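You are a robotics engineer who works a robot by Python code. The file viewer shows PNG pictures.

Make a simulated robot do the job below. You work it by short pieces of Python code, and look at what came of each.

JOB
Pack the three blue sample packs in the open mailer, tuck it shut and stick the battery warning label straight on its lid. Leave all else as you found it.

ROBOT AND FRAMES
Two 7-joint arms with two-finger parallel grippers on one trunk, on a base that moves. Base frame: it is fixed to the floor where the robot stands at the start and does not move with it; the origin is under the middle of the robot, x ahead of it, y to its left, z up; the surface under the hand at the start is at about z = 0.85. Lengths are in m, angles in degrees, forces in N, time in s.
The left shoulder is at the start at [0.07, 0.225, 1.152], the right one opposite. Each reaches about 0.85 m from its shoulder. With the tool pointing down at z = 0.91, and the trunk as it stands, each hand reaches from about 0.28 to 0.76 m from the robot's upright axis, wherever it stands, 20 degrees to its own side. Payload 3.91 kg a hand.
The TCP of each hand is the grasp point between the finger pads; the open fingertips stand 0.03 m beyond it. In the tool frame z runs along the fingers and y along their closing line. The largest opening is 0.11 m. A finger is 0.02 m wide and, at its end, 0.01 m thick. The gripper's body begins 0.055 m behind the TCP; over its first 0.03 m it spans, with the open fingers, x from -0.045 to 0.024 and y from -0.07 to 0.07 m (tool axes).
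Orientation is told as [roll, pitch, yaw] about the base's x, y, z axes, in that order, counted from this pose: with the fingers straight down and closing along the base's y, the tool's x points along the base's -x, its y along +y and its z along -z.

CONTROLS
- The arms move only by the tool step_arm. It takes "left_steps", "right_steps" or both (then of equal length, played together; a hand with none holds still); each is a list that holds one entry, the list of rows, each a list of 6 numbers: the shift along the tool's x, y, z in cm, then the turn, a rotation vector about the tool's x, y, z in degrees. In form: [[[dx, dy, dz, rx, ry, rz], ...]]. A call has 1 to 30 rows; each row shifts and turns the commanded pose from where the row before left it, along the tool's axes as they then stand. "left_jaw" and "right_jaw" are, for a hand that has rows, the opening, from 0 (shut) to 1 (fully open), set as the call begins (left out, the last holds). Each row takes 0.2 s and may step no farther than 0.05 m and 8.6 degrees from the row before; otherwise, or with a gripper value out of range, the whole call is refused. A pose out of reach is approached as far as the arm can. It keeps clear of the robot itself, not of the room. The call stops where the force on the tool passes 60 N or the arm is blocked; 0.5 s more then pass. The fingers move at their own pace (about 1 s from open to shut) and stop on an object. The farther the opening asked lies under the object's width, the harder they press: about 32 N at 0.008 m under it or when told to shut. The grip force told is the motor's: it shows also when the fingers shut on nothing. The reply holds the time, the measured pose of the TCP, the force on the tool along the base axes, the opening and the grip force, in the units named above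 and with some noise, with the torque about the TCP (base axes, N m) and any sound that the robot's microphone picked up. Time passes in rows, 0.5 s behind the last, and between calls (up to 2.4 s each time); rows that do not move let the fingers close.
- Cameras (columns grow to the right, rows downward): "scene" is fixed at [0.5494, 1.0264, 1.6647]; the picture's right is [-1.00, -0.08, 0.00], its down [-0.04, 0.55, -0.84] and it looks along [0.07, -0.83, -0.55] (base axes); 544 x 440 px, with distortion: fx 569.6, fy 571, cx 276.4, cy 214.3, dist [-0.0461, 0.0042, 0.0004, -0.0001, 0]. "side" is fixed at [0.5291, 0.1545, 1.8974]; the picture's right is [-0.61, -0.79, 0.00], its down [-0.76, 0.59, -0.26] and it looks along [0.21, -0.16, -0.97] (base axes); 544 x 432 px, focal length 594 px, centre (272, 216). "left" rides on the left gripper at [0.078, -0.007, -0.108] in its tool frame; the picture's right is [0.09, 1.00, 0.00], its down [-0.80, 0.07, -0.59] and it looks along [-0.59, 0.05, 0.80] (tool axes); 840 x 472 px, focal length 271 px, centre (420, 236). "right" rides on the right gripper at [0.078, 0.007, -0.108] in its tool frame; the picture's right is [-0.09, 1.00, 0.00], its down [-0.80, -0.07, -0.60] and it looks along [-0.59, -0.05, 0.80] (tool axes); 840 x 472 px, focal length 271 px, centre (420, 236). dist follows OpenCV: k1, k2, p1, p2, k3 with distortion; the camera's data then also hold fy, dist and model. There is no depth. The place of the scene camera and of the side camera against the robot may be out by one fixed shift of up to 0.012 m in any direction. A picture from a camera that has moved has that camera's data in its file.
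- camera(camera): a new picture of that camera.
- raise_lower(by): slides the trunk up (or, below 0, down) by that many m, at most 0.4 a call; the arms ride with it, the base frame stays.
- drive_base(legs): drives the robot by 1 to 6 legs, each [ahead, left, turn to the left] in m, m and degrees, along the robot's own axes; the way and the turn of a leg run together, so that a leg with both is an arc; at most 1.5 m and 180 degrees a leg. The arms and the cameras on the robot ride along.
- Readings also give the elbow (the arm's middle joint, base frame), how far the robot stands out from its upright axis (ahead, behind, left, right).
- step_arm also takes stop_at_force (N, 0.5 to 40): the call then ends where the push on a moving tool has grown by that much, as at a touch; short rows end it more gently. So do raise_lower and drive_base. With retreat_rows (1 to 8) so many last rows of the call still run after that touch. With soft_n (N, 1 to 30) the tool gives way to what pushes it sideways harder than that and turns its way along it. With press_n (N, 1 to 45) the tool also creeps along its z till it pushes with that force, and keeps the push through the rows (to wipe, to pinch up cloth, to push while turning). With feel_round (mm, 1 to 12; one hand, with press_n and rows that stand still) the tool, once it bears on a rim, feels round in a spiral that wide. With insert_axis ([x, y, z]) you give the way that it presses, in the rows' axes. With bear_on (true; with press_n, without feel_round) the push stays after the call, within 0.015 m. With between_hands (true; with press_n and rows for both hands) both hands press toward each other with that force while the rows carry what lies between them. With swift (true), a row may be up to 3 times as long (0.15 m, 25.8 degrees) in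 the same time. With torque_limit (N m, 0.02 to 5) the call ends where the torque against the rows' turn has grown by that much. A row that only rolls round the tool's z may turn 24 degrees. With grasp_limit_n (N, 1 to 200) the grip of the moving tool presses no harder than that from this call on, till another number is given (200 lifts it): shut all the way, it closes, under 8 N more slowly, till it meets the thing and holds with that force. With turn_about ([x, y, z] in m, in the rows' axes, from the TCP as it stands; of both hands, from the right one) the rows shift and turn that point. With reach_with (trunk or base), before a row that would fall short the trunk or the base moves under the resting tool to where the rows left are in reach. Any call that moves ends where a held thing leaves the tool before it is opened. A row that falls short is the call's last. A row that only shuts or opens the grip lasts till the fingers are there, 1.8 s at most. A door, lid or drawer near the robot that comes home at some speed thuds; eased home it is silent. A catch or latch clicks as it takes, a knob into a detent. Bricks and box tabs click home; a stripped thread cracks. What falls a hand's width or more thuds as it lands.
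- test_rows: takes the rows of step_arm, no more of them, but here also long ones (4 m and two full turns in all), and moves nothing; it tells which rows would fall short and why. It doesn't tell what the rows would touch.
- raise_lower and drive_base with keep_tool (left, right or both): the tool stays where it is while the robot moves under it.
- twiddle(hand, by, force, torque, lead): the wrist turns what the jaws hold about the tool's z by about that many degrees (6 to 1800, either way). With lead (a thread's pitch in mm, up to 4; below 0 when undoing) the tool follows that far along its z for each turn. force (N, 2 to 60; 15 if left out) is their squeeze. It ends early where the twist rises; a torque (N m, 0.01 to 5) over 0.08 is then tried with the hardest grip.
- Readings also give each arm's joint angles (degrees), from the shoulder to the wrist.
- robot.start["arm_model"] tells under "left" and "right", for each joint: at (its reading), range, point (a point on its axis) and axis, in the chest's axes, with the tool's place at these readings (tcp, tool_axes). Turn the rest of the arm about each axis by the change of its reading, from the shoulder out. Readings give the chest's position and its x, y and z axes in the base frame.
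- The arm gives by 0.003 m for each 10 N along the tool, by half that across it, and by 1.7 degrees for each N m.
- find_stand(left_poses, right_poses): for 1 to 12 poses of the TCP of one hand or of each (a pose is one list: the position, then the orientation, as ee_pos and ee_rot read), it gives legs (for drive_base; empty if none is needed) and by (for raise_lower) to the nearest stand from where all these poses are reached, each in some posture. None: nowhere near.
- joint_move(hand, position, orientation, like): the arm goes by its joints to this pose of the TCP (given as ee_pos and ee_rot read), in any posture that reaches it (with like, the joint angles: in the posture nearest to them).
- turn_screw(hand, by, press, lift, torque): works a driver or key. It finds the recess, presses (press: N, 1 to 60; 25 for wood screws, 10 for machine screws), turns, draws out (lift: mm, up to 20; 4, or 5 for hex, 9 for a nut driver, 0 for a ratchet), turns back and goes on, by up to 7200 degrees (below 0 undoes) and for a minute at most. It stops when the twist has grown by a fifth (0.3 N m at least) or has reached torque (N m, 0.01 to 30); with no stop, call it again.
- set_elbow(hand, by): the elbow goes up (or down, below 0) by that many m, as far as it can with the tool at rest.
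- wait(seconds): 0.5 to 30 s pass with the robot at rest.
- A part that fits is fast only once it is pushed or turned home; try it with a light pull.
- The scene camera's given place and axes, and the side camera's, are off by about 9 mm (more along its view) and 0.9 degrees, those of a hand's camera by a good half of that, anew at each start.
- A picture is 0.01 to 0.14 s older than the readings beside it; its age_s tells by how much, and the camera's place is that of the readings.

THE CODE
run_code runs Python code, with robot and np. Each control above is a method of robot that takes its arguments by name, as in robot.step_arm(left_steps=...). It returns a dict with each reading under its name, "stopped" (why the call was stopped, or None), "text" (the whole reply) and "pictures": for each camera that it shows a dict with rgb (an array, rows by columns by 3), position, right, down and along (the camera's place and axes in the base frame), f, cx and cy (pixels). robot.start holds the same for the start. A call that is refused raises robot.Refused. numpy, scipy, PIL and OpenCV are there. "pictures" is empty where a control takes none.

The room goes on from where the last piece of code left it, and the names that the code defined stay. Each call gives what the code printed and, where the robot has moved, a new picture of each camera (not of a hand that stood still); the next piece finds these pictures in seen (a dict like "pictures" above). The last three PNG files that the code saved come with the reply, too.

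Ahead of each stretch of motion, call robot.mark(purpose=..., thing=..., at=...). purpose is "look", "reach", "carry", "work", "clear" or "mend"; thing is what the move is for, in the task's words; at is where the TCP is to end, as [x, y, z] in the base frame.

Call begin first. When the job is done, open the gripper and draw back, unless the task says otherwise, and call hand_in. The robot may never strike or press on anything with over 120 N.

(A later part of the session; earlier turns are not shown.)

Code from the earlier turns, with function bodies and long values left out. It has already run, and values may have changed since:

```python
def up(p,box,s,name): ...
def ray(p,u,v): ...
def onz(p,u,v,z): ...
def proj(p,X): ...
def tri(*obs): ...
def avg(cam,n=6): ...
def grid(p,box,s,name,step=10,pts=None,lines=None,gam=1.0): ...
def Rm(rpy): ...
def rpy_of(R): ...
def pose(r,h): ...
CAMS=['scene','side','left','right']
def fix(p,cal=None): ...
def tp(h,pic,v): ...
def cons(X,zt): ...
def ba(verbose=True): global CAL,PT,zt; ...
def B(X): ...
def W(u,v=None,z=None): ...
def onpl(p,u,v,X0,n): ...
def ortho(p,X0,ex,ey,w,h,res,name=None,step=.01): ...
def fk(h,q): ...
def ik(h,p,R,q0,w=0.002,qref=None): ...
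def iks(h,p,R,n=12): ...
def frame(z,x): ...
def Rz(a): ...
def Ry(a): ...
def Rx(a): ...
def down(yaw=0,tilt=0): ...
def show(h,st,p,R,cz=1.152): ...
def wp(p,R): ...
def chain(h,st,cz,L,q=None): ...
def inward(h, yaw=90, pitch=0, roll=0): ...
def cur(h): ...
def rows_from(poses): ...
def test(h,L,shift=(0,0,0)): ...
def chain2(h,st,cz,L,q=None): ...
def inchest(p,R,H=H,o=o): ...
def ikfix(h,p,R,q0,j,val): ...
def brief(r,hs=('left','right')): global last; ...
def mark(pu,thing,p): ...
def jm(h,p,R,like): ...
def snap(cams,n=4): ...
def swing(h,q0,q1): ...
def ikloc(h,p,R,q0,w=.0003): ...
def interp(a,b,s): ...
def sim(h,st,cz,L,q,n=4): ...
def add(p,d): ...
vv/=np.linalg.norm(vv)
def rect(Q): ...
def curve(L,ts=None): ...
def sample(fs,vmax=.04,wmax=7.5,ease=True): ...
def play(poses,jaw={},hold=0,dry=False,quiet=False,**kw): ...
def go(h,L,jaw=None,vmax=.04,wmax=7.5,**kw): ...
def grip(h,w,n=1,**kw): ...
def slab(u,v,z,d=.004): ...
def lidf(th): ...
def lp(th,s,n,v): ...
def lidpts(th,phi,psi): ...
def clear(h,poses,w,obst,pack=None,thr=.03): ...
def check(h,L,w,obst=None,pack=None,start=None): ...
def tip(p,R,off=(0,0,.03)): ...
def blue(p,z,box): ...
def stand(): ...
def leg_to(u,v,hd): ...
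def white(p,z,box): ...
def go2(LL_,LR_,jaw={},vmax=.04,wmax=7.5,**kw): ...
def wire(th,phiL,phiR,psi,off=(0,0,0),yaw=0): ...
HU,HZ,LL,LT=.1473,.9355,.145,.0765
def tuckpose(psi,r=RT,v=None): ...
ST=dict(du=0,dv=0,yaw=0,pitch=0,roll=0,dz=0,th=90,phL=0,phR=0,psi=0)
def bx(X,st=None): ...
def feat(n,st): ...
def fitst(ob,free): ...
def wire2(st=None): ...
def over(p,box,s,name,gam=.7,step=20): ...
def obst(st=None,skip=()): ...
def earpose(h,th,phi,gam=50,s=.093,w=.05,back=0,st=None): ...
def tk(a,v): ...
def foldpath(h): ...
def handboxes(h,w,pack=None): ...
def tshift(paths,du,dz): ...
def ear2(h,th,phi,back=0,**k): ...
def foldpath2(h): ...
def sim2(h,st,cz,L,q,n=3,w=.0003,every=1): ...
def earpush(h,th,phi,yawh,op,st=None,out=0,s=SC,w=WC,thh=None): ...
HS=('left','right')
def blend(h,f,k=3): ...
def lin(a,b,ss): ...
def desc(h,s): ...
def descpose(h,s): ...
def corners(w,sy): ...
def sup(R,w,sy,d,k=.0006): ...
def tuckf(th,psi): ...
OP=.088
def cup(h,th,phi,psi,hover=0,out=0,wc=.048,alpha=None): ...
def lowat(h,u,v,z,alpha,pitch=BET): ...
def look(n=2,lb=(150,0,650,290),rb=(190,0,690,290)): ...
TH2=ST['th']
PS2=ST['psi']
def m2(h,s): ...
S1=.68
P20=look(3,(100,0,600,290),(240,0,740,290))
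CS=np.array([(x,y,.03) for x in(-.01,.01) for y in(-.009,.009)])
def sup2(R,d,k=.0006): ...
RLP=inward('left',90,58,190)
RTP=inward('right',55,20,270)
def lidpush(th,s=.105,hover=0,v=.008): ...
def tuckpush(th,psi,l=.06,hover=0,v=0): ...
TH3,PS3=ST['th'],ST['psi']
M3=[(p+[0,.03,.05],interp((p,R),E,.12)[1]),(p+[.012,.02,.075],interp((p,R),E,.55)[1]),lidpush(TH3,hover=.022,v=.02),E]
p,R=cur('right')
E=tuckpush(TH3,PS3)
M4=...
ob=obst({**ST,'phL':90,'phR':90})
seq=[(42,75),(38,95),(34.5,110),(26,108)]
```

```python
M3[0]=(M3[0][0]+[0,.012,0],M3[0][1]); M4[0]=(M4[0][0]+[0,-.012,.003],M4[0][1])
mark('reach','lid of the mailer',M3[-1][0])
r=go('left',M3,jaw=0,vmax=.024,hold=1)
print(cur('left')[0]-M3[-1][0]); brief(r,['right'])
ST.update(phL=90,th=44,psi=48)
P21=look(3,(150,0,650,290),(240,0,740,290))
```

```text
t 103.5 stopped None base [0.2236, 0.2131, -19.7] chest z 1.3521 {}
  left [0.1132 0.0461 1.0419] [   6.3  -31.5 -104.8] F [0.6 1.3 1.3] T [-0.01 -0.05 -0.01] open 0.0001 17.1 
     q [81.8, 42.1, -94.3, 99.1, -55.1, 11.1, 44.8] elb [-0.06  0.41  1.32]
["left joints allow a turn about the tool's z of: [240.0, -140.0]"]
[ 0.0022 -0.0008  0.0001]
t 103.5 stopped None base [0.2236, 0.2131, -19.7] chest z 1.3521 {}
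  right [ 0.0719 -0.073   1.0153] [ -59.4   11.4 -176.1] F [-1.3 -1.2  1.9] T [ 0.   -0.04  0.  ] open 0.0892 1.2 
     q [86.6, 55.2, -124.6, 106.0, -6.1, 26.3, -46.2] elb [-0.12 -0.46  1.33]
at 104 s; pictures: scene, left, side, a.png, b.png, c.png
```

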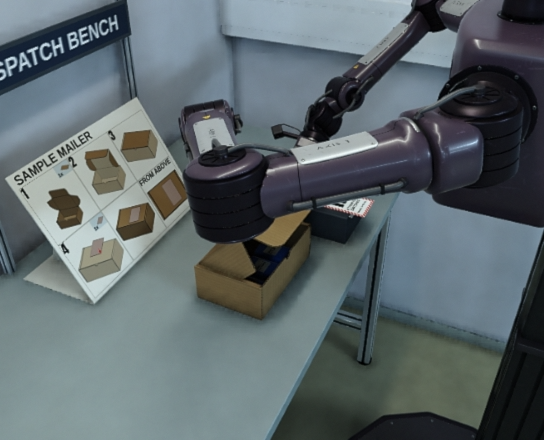

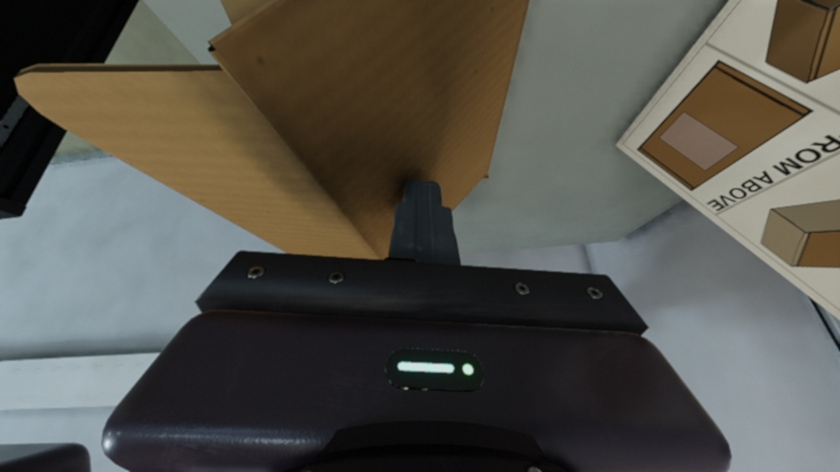

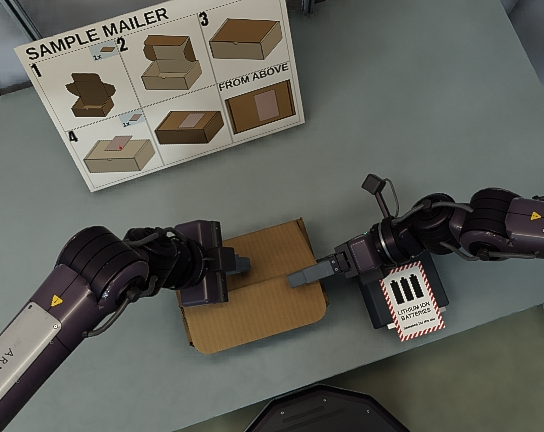

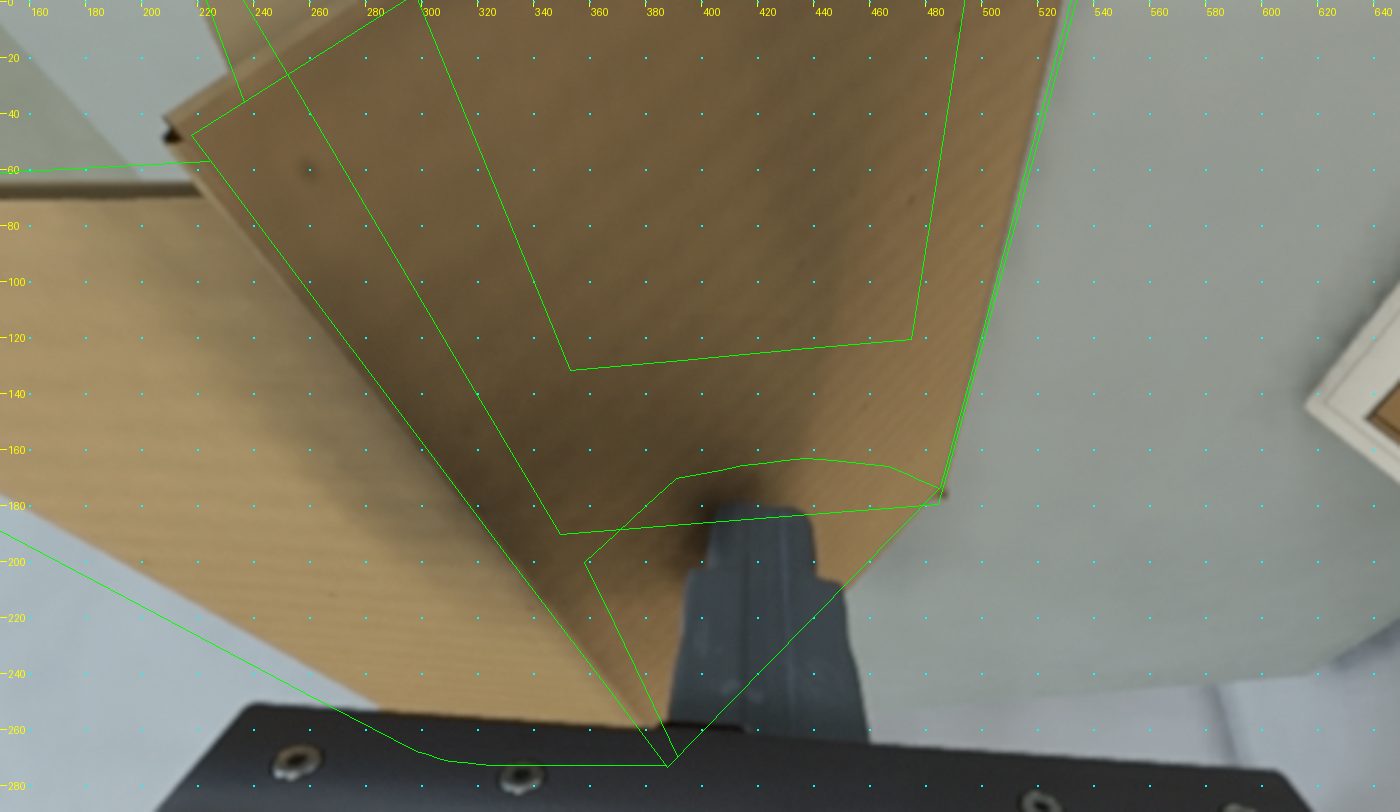

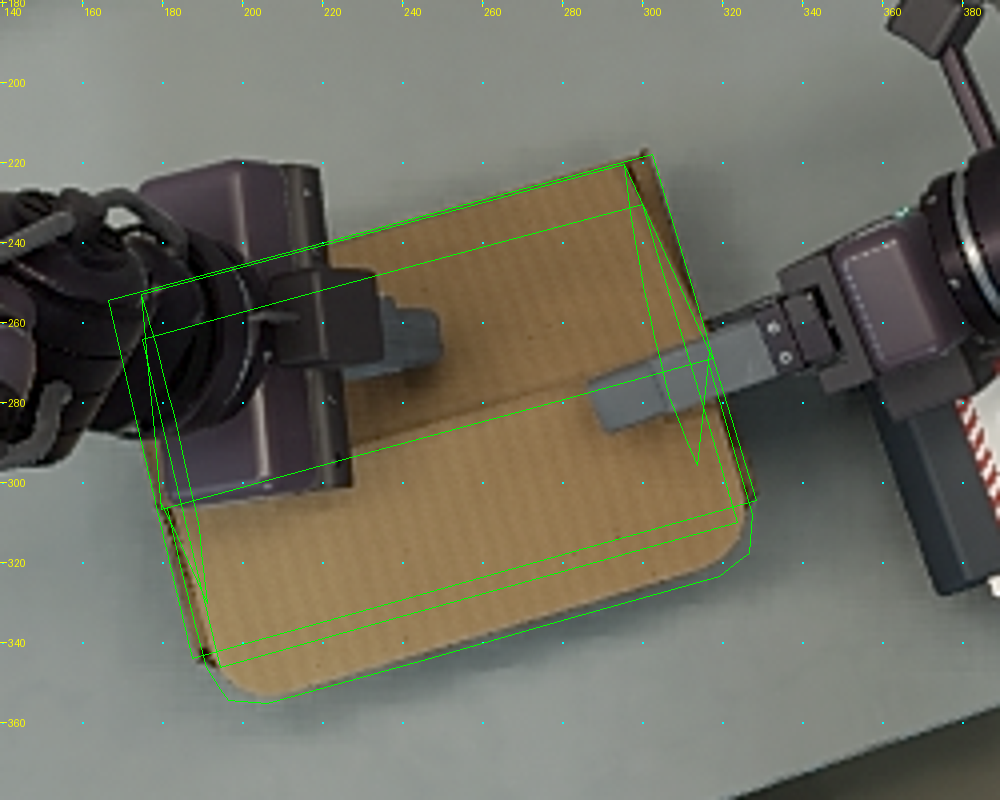

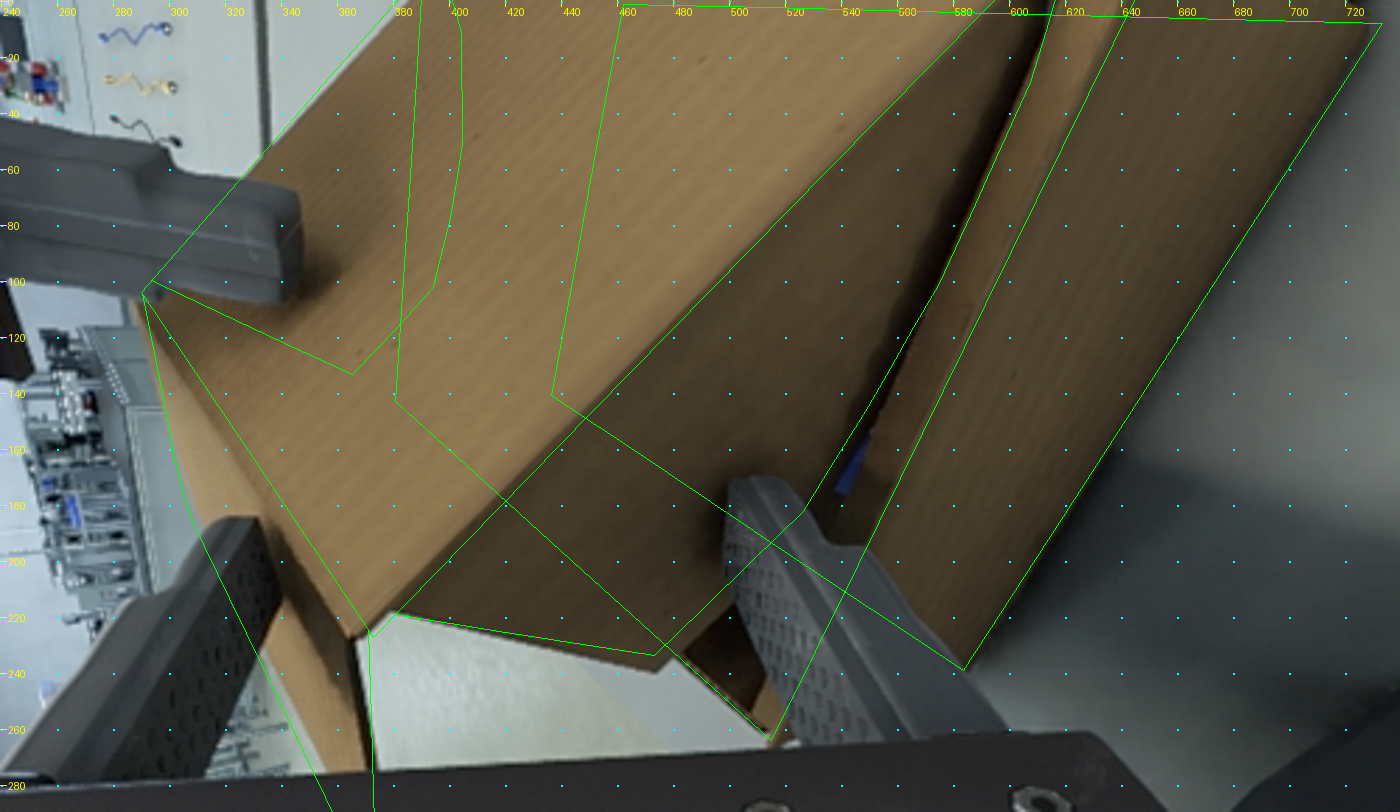

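```python
mark('reach','tuck flap of the mailer',M4[-1][0])
r=go('right',M4,jaw=0,vmax=.019)
print(cur('right')[0]-M4[-1][0]); brief(r,['left'])
ST.update(phR=90,th=45,psi=55)
P22=look(3,(0,0,500,290),(240,0,740,290))
```

```text
t 107.5 stopped None base [0.2236, 0.2131, -19.7] chest z 1.3521 {}
  right [-0.0072  0.0244  1.0507] [-70.1  -0.2 142.3] F [ 0.  -0.9  0.2] T [ 0.02 -0.02  0.01] open 0.0002 8.2 
     q [60.9, 49.5, -121.3, 130.0, 33.8, -26.4, -44.0] elb [-0.13 -0.45  1.24]
["right joints allow a turn about the tool's z of: [220.0, -140.0]"]
[0.0006 0.0005 0.0021]
t 107.5 stopped None base [0.2236, 0.2131, -19.7] chest z 1.3521 {}
  left [0.1114 0.0468 1.0397] [   6.2  -31.5 -104.7] F [ 1.  -0.3  0.5] T [-0.03 -0.01 -0.02] open 0.0001 16.8 
     q [81.7, 42.1, -94.3, 99.0, -55.1, 11.3, 44.7] elb [-0.06  0.41  1.32]
at 108 s; pictures: scene, right, side, a.png, b.png, c.png
```

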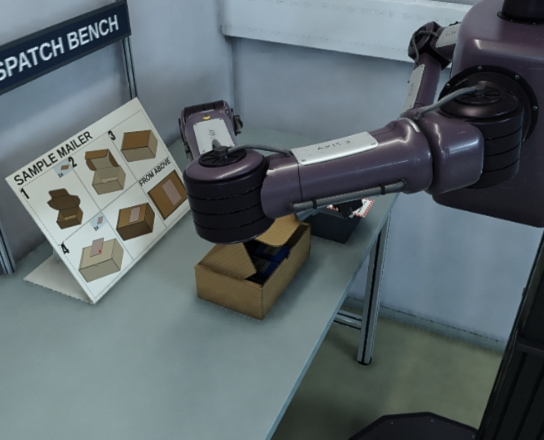

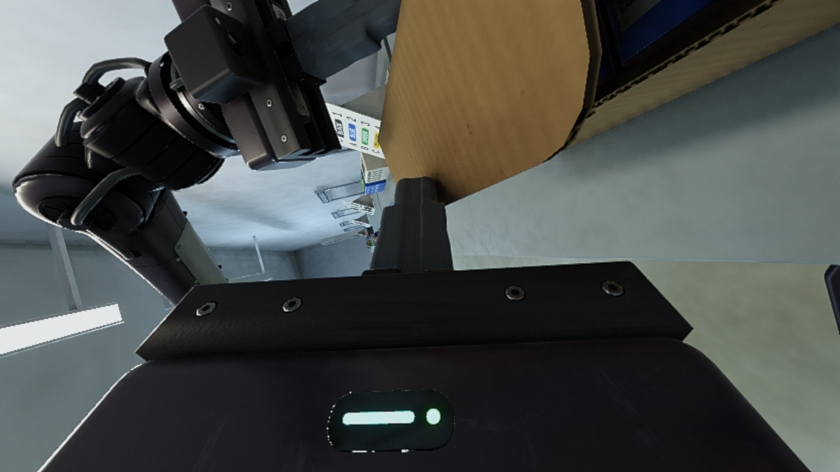

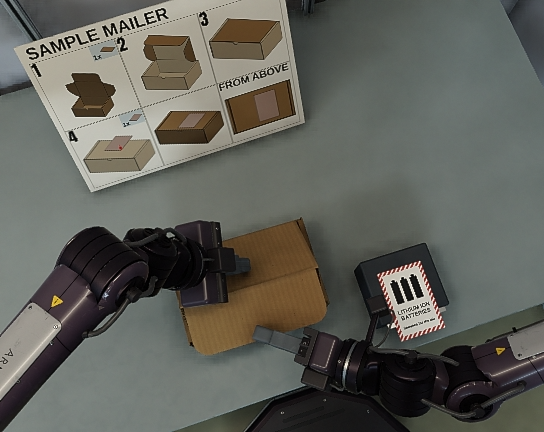

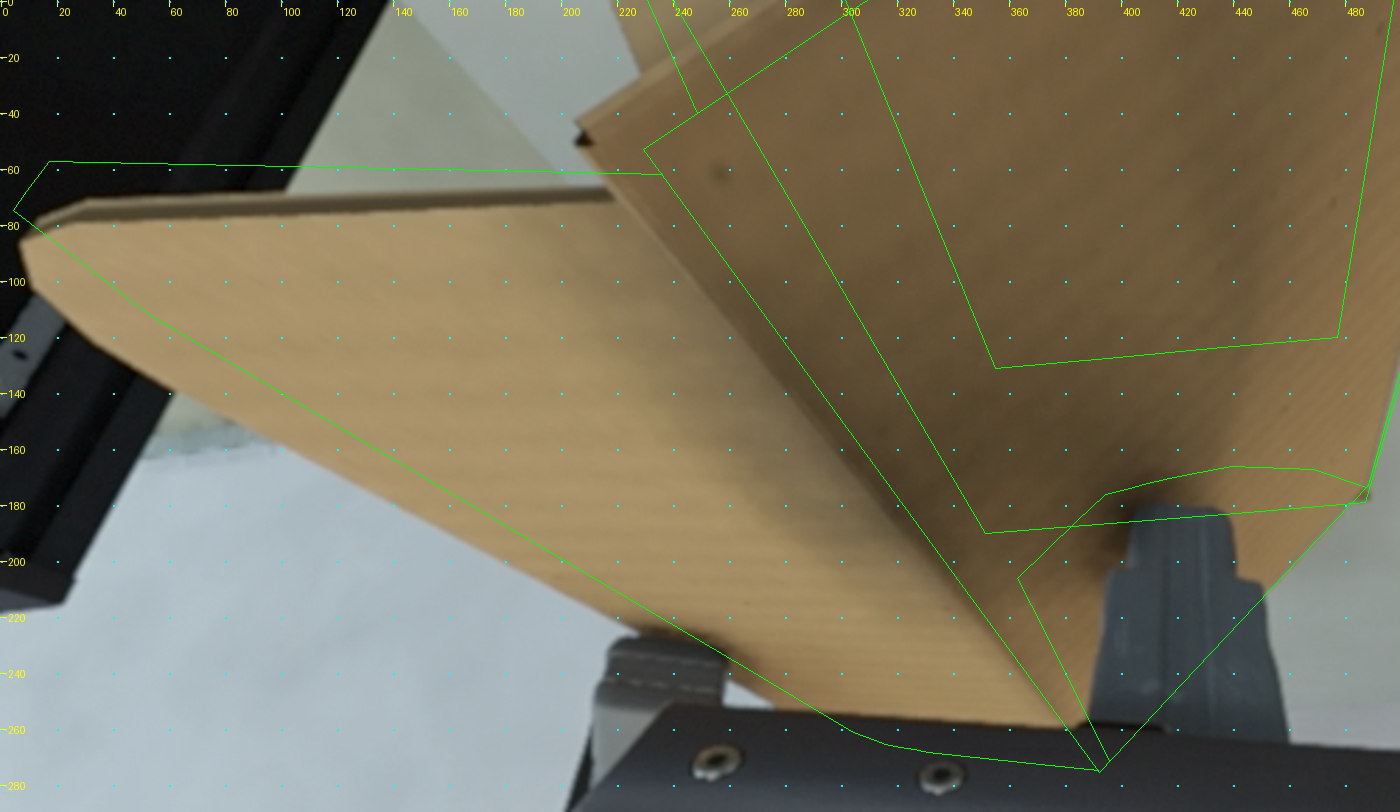

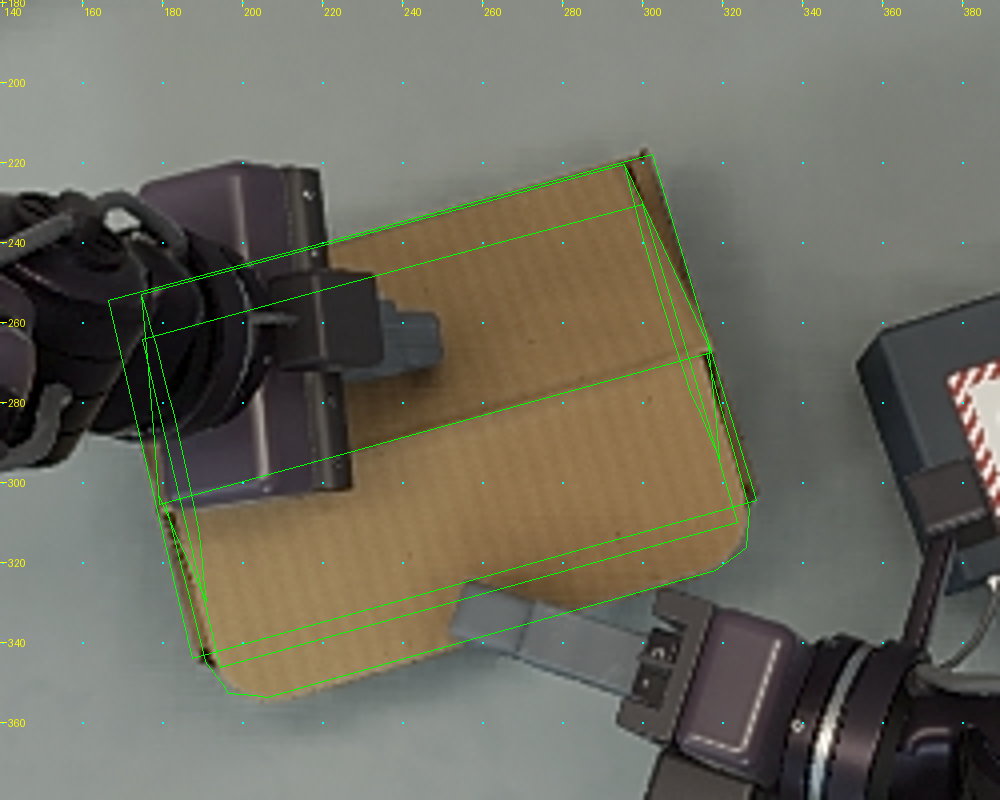

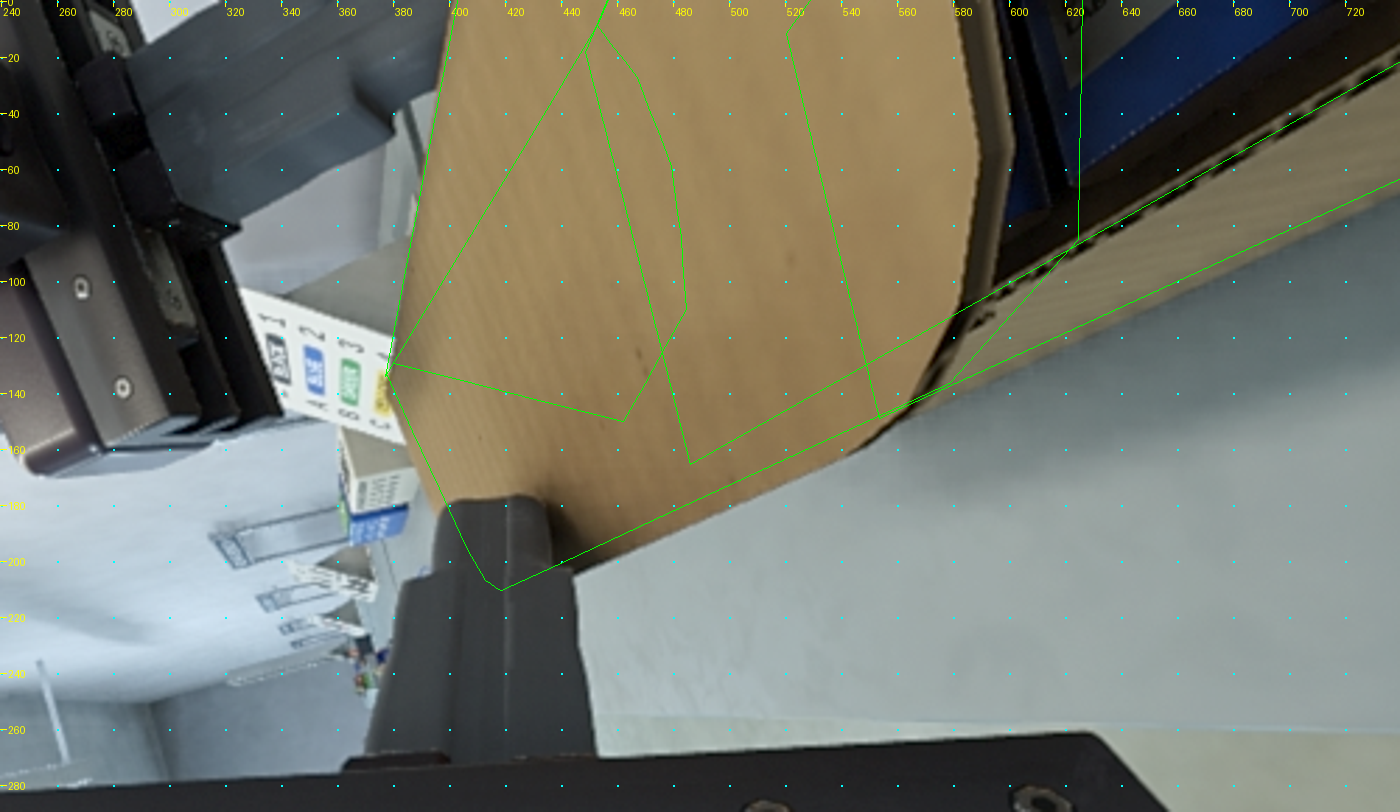

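```python
def m5(s): return 44.6+(36-44.6)*s**2, 55+(108-55)*s
mark('work','tuck flap of the mailer',tuckpush(28,108,.056)[0])
r=play(sample({'left':blend('left',lambda s:lidpush(m5(s)[0])),'right':blend('right',lambda s:tuckpush(*m5(s),.056))},vmax=.009),hold=1)
print(cur('left')[0]-lidpush(36)[0],cur('right')[0]-tuckpush(36,108,.056)[0])
ST.update(th=36,psi=108)
P23=snap(CAMS,3); over(P23['scene'],(180,200,330,330),7,'a.png',step=10); over(P23['side'],(140,180,390,380),4,'b.png'); over(P23['right'],(200,0,840,290),2.3,'c.png')
```

```text
t 110.1 stopped None base [0.2236, 0.213, -19.7] chest z 1.3519 {}
  left [0.1024 0.0468 1.0299] [   6.3  -31.6 -104.8] F [-0.1  0.4  1.2] T [-0.    0.01  0.01] open 0.0001 16.9 
     q [80.3, 42.9, -94.7, 100.6, -54.0, 9.7, 44.6] elb [-0.06  0.41  1.31]
  right [0.0152 0.0223 0.9849] [-69.9   0.2 142. ] F [-2.3  0.4  0.6] T [-0.01  0.03  0.03] open 0.0002 9.1 
     q [56.6, 44.1, -121.9, 116.6, 36.1, -19.8, -41.2] elb [-0.11 -0.42  1.22]
["left joints allow a turn about the tool's z of: [240.0, -130.0]", "right joints allow a turn about the tool's z of: [230.0, -140.0]"]
[ 0.0017 -0.0007 -0.    ] [-0.0023 -0.0002 -0.001 ]
at 110 s; pictures: scene, right, left, side, a.png, b.png, c.png
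```

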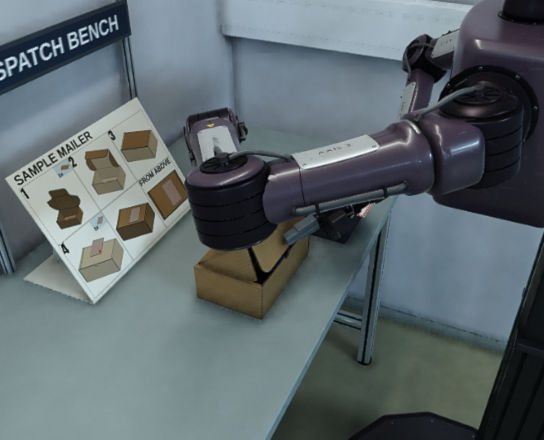

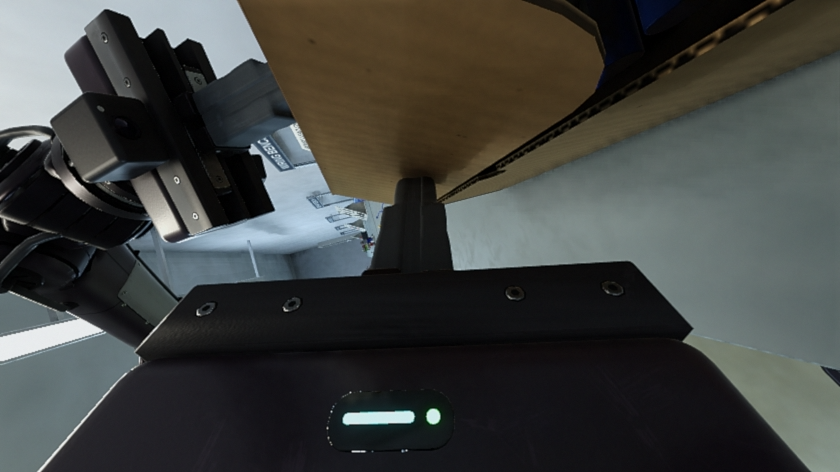

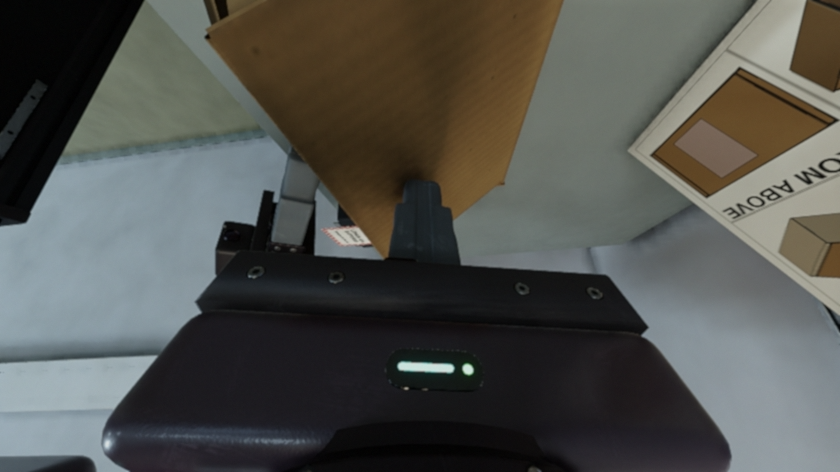

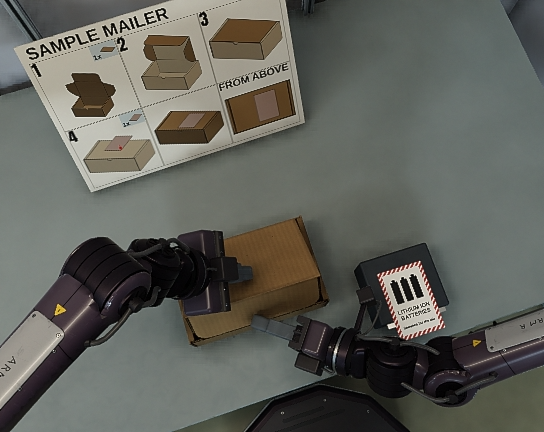

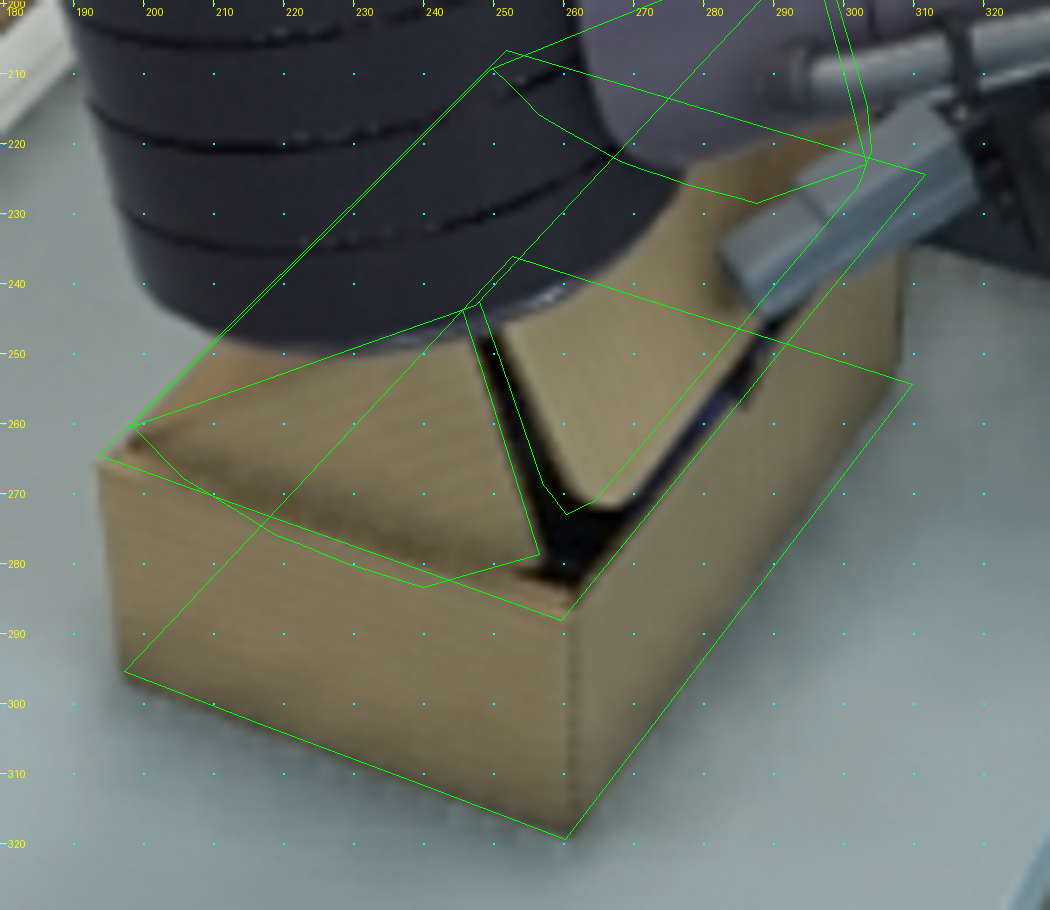

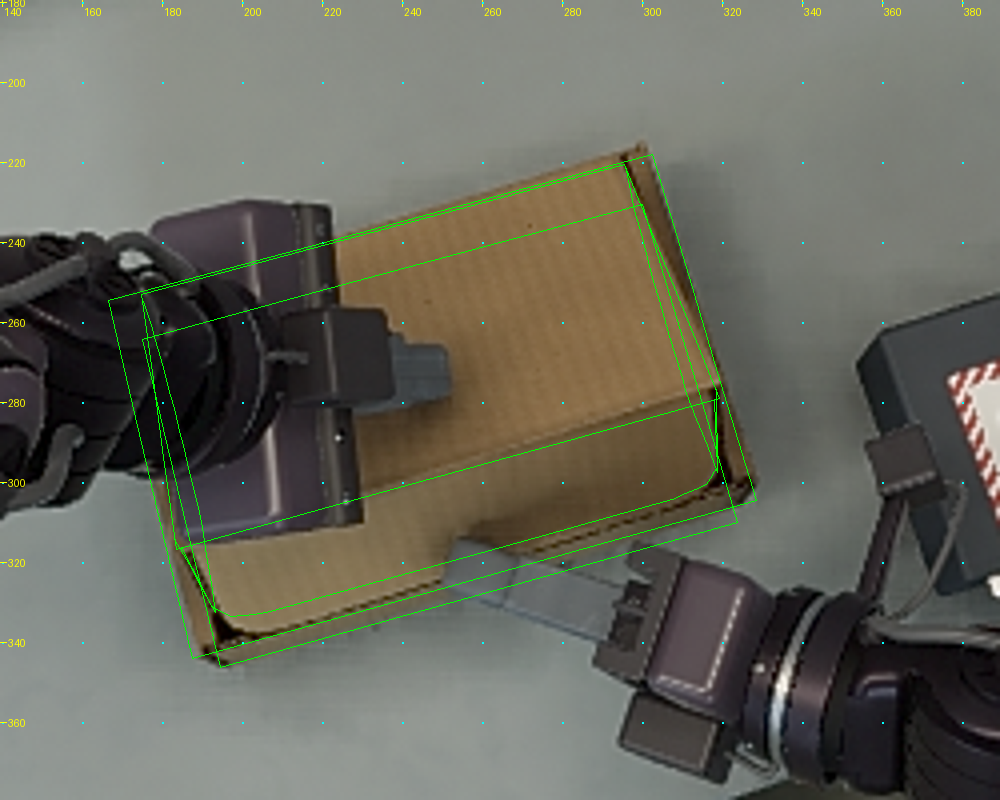

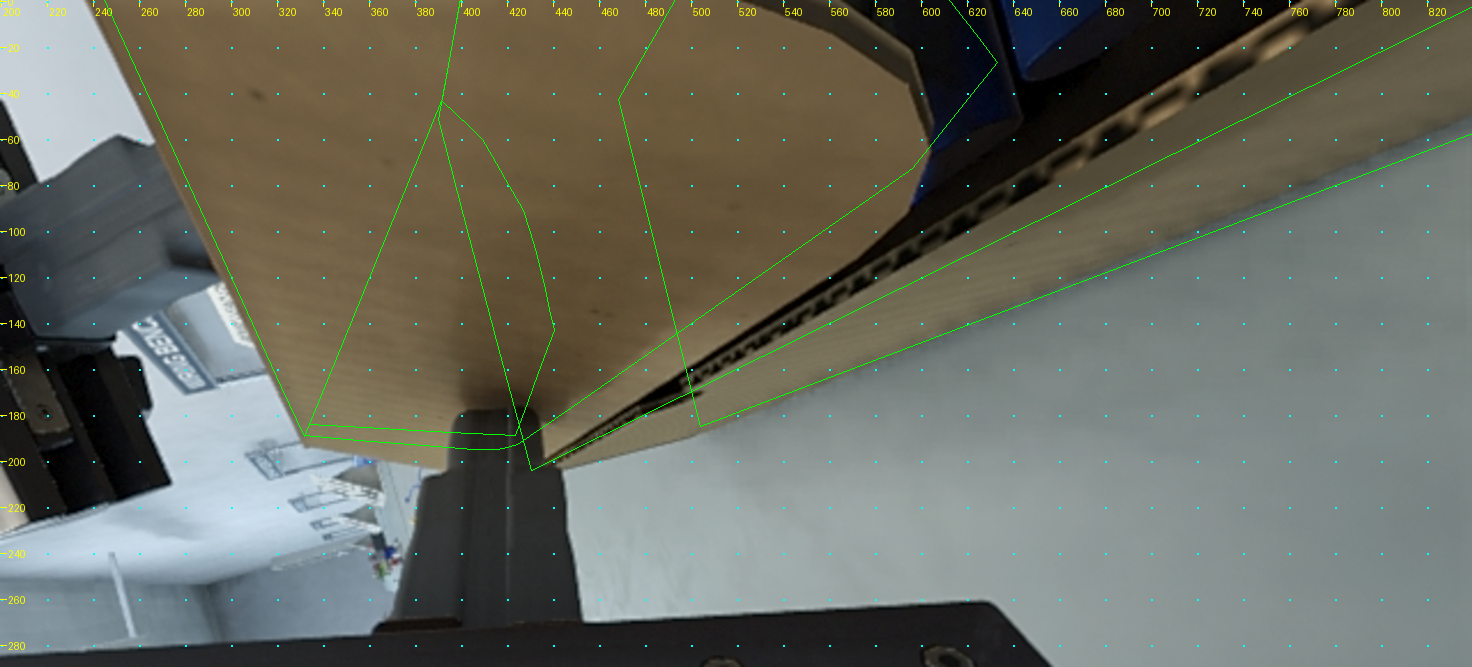

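```python
qr_,qs,qd=fix(P23['right']),fix(P23['scene']),fix(P23['side'])
fitst([(P23['side'],{'btR':(300.7,215.3),'ftL':(189.5,344),'ftR':(328.3,301)}),(P23['scene'],{'btL':(193.3,265.5),'ftL':(262,288.3),'fbL':(261.5,319.5),'bbL':(197,296.5)}),(P23['right'],{'line:ft':(700,48),'line:ft:2':(560,130)})],['du','dv','yaw'])
def ib(X): return (B(X)-bx([0,0,0]))@Rz(ST['yaw'])
print('wall inner',[ib(onz(qr_,*a,.9355)) for a in[(700,36),(600,98),(540,137)]],'outer',[ib(onz(qr_,*a,.9355)) for a in[(700,48),(560,130)]])
for z in(.943,.947,.951):
    print(z,[ib(onz(qr_,*a,z))[:2] for a in[(570,112),(520,143),(480,168)]],[ib(onz(qs,*a,z))[:2] for a in[(272,268),(284,252)]],[ib(onz(qd,*a,z))[:2] for a in[(220,332.5),(290,311)]])
print('crease',ib(onpl(qr_,332,193,W(bx([0,.103,0])),vv)),ib(tri((qr_,332,193),(fix(P23['left']),208,36))[0]))
p,R=cur('right'); print('finger',[ib(W(p+R@c)) for c in CS])
grid(P23['right'],(430,60,660,210),6,'a.png',gam=.5)
```

```text
{'du': 0.0314, 'dv': 0.0332, 'yaw': -1.3232, 'pitch': 0, 'roll': 0, 'dz': 0, 'th': 36, 'phL': 90, 'phR': 90, 'psi': 108}
[('si', 'btR', [-0.3, 0.4]), ('si', 'ftL', [-0.5, 0.8]), ('si', 'ftR', [0.6, 0.3]), ('sc', 'btL', [0.4, -0.1]), ('sc', 'ftL', [-1.0, -0.6]), ('sc', 'fbL', [-0.1, -0.4]), ('sc', 'bbL', [0.4, -0.1]), ('ri', 'line:ft', [0.1, 0.0]), ('ri', 'line:ft:2', [-0.0, 0.0])]
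wall inner [array([ 0.    , -0.095 ,  0.9355]), array([ 0.0001, -0.0713,  0.9355]), array([-0.0005, -0.0444,  0.9355])] outer [array([-0.0022, -0.0946,  0.9355]), array([-0.0021, -0.0545,  0.9355])]
0.943 [array([-0.001 , -0.0675]), array([-0.0005, -0.042 ]), array([-0.    , -0.0067])] [array([0.0007, 0.0654]), array([0.0013, 0.0095])] [array([0.0012, 0.0651]), array([ 0.0009, -0.0512])]
0.947 [array([-0.0022, -0.0713]), array([-0.0018, -0.0473]), array([-0.0014, -0.014 ])] [array([-0.0014,  0.0697]), array([-0.0008,  0.0141])] [array([0.0009, 0.0648]), array([ 0.0005, -0.0509])]
0.951 [array([-0.0035, -0.0751]), array([-0.0032, -0.0526]), array([-0.0027, -0.0213])] [array([-0.0036,  0.074 ]), array([-0.003 ,  0.0188])] [array([0.0005, 0.0646]), array([ 0.0001, -0.0507])]
crease [0.0278 0.1036 1.0214] [0.0283 0.1054 1.0214]
finger [array([-0.0053,  0.0181,  0.983 ]), array([-0.0089,  0.0131,  0.9661]), array([0.0108, 0.0061, 0.9831]), array([0.0071, 0.0012, 0.9662])]
at 110 s; pictures: a.png
```

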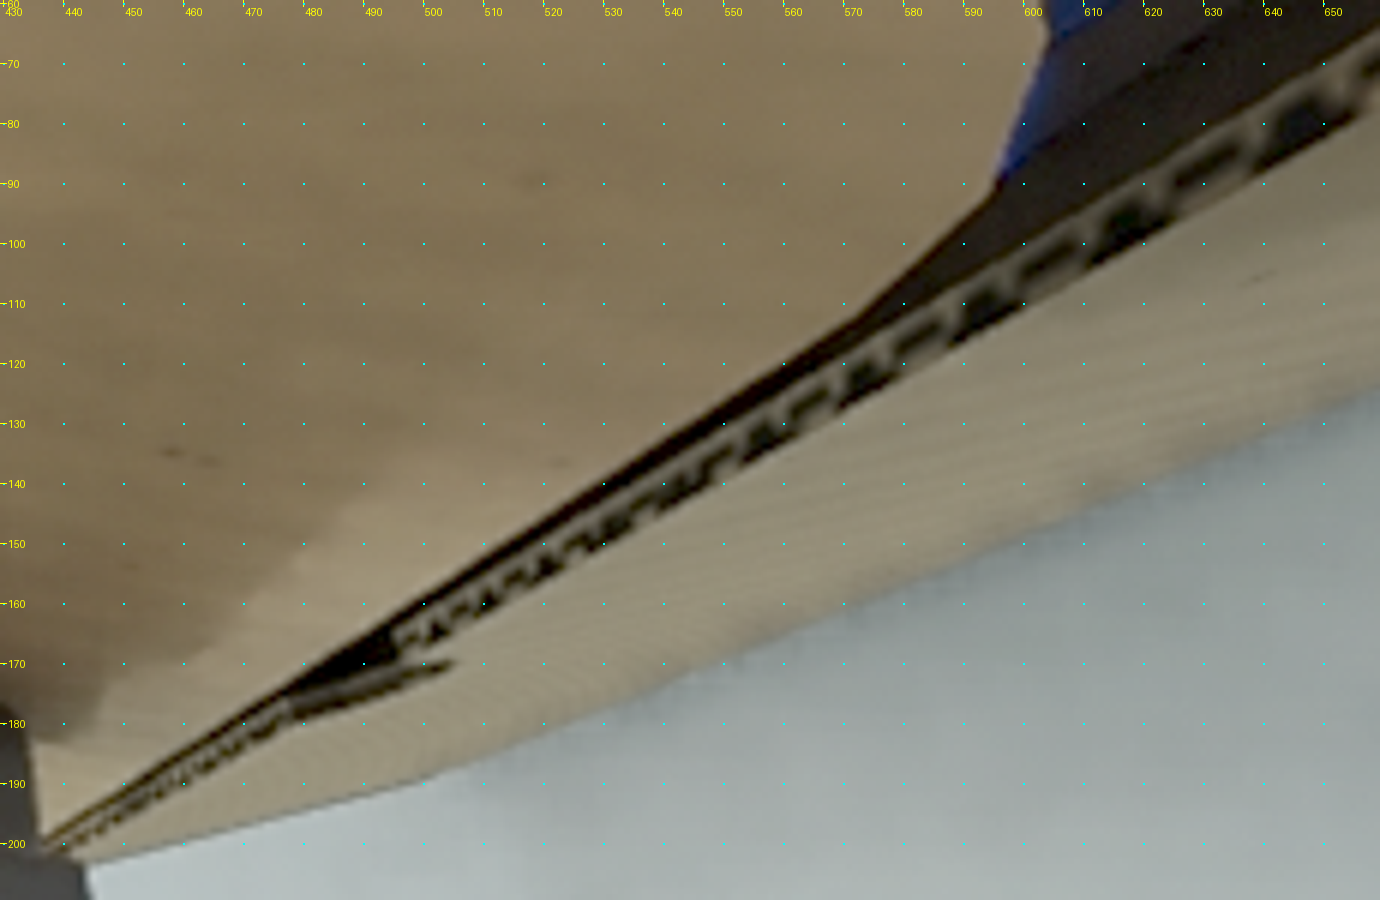

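```python
pr,Rr=cur('right'); pl_,Rl_=cur('left'); Y=Rz(ST['yaw'])
ks=[0,.25,.6,1]; ths=[36,35.5,31,25.8]; offs=[(0,0,0),(.0055,0,-.003),(.004,0,-.013),(.002,0,-.0255)]
fr=curve([(pr+Y@o,Rr) for o in offs],ks); fl=curve([(pl_+lidpush(t)[0]-lidpush(36)[0],Rl_) for t in ths],ks)
r=play(sample({'left':fl,'right':fr},vmax=.005),hold=1)
ST.update(th=25.8,psi=107)
P24=snap(CAMS,3); grid(P24['scene'],(180,200,330,330),7,'a.png',step=0,gam=.7); grid(P24['side'],(140,180,390,380),4,'b.png',step=0,gam=.7); grid(P24['right'],(200,0,840,290),2.3,'c.png',step=0,gam=.6)
```

```text
t 112.3 stopped None base [0.2236, 0.2131, -19.7] chest z 1.3519 {}
  left [0.0915 0.0474 1.015 ] [   6.5  -31.6 -104.8] F [ 1.1 -0.7  2.2] T [-0.03 -0.03 -0.02] open 0.0001 16.9 
     q [79.7, 43.6, -97.0, 102.0, -51.3, 8.4, 44.6] elb [-0.07  0.41  1.31]
  right [0.0173 0.0227 0.9581] [-69.9   0.2 142. ] F [-3.2  0.4  0.4] T [0.   0.05 0.04] open 0.0002 8.4 
     q [53.9, 42.1, -121.7, 111.7, 37.3, -17.3, -41.0] elb [-0.12 -0.42  1.2 ]
["left joints allow a turn about the tool's z of: [240.0, -140.0]", "right joints allow a turn about the tool's z of: [230.0, -140.0]"]
at 112 s; pictures: scene, right, left, side, a.png, b.png, c.png
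```

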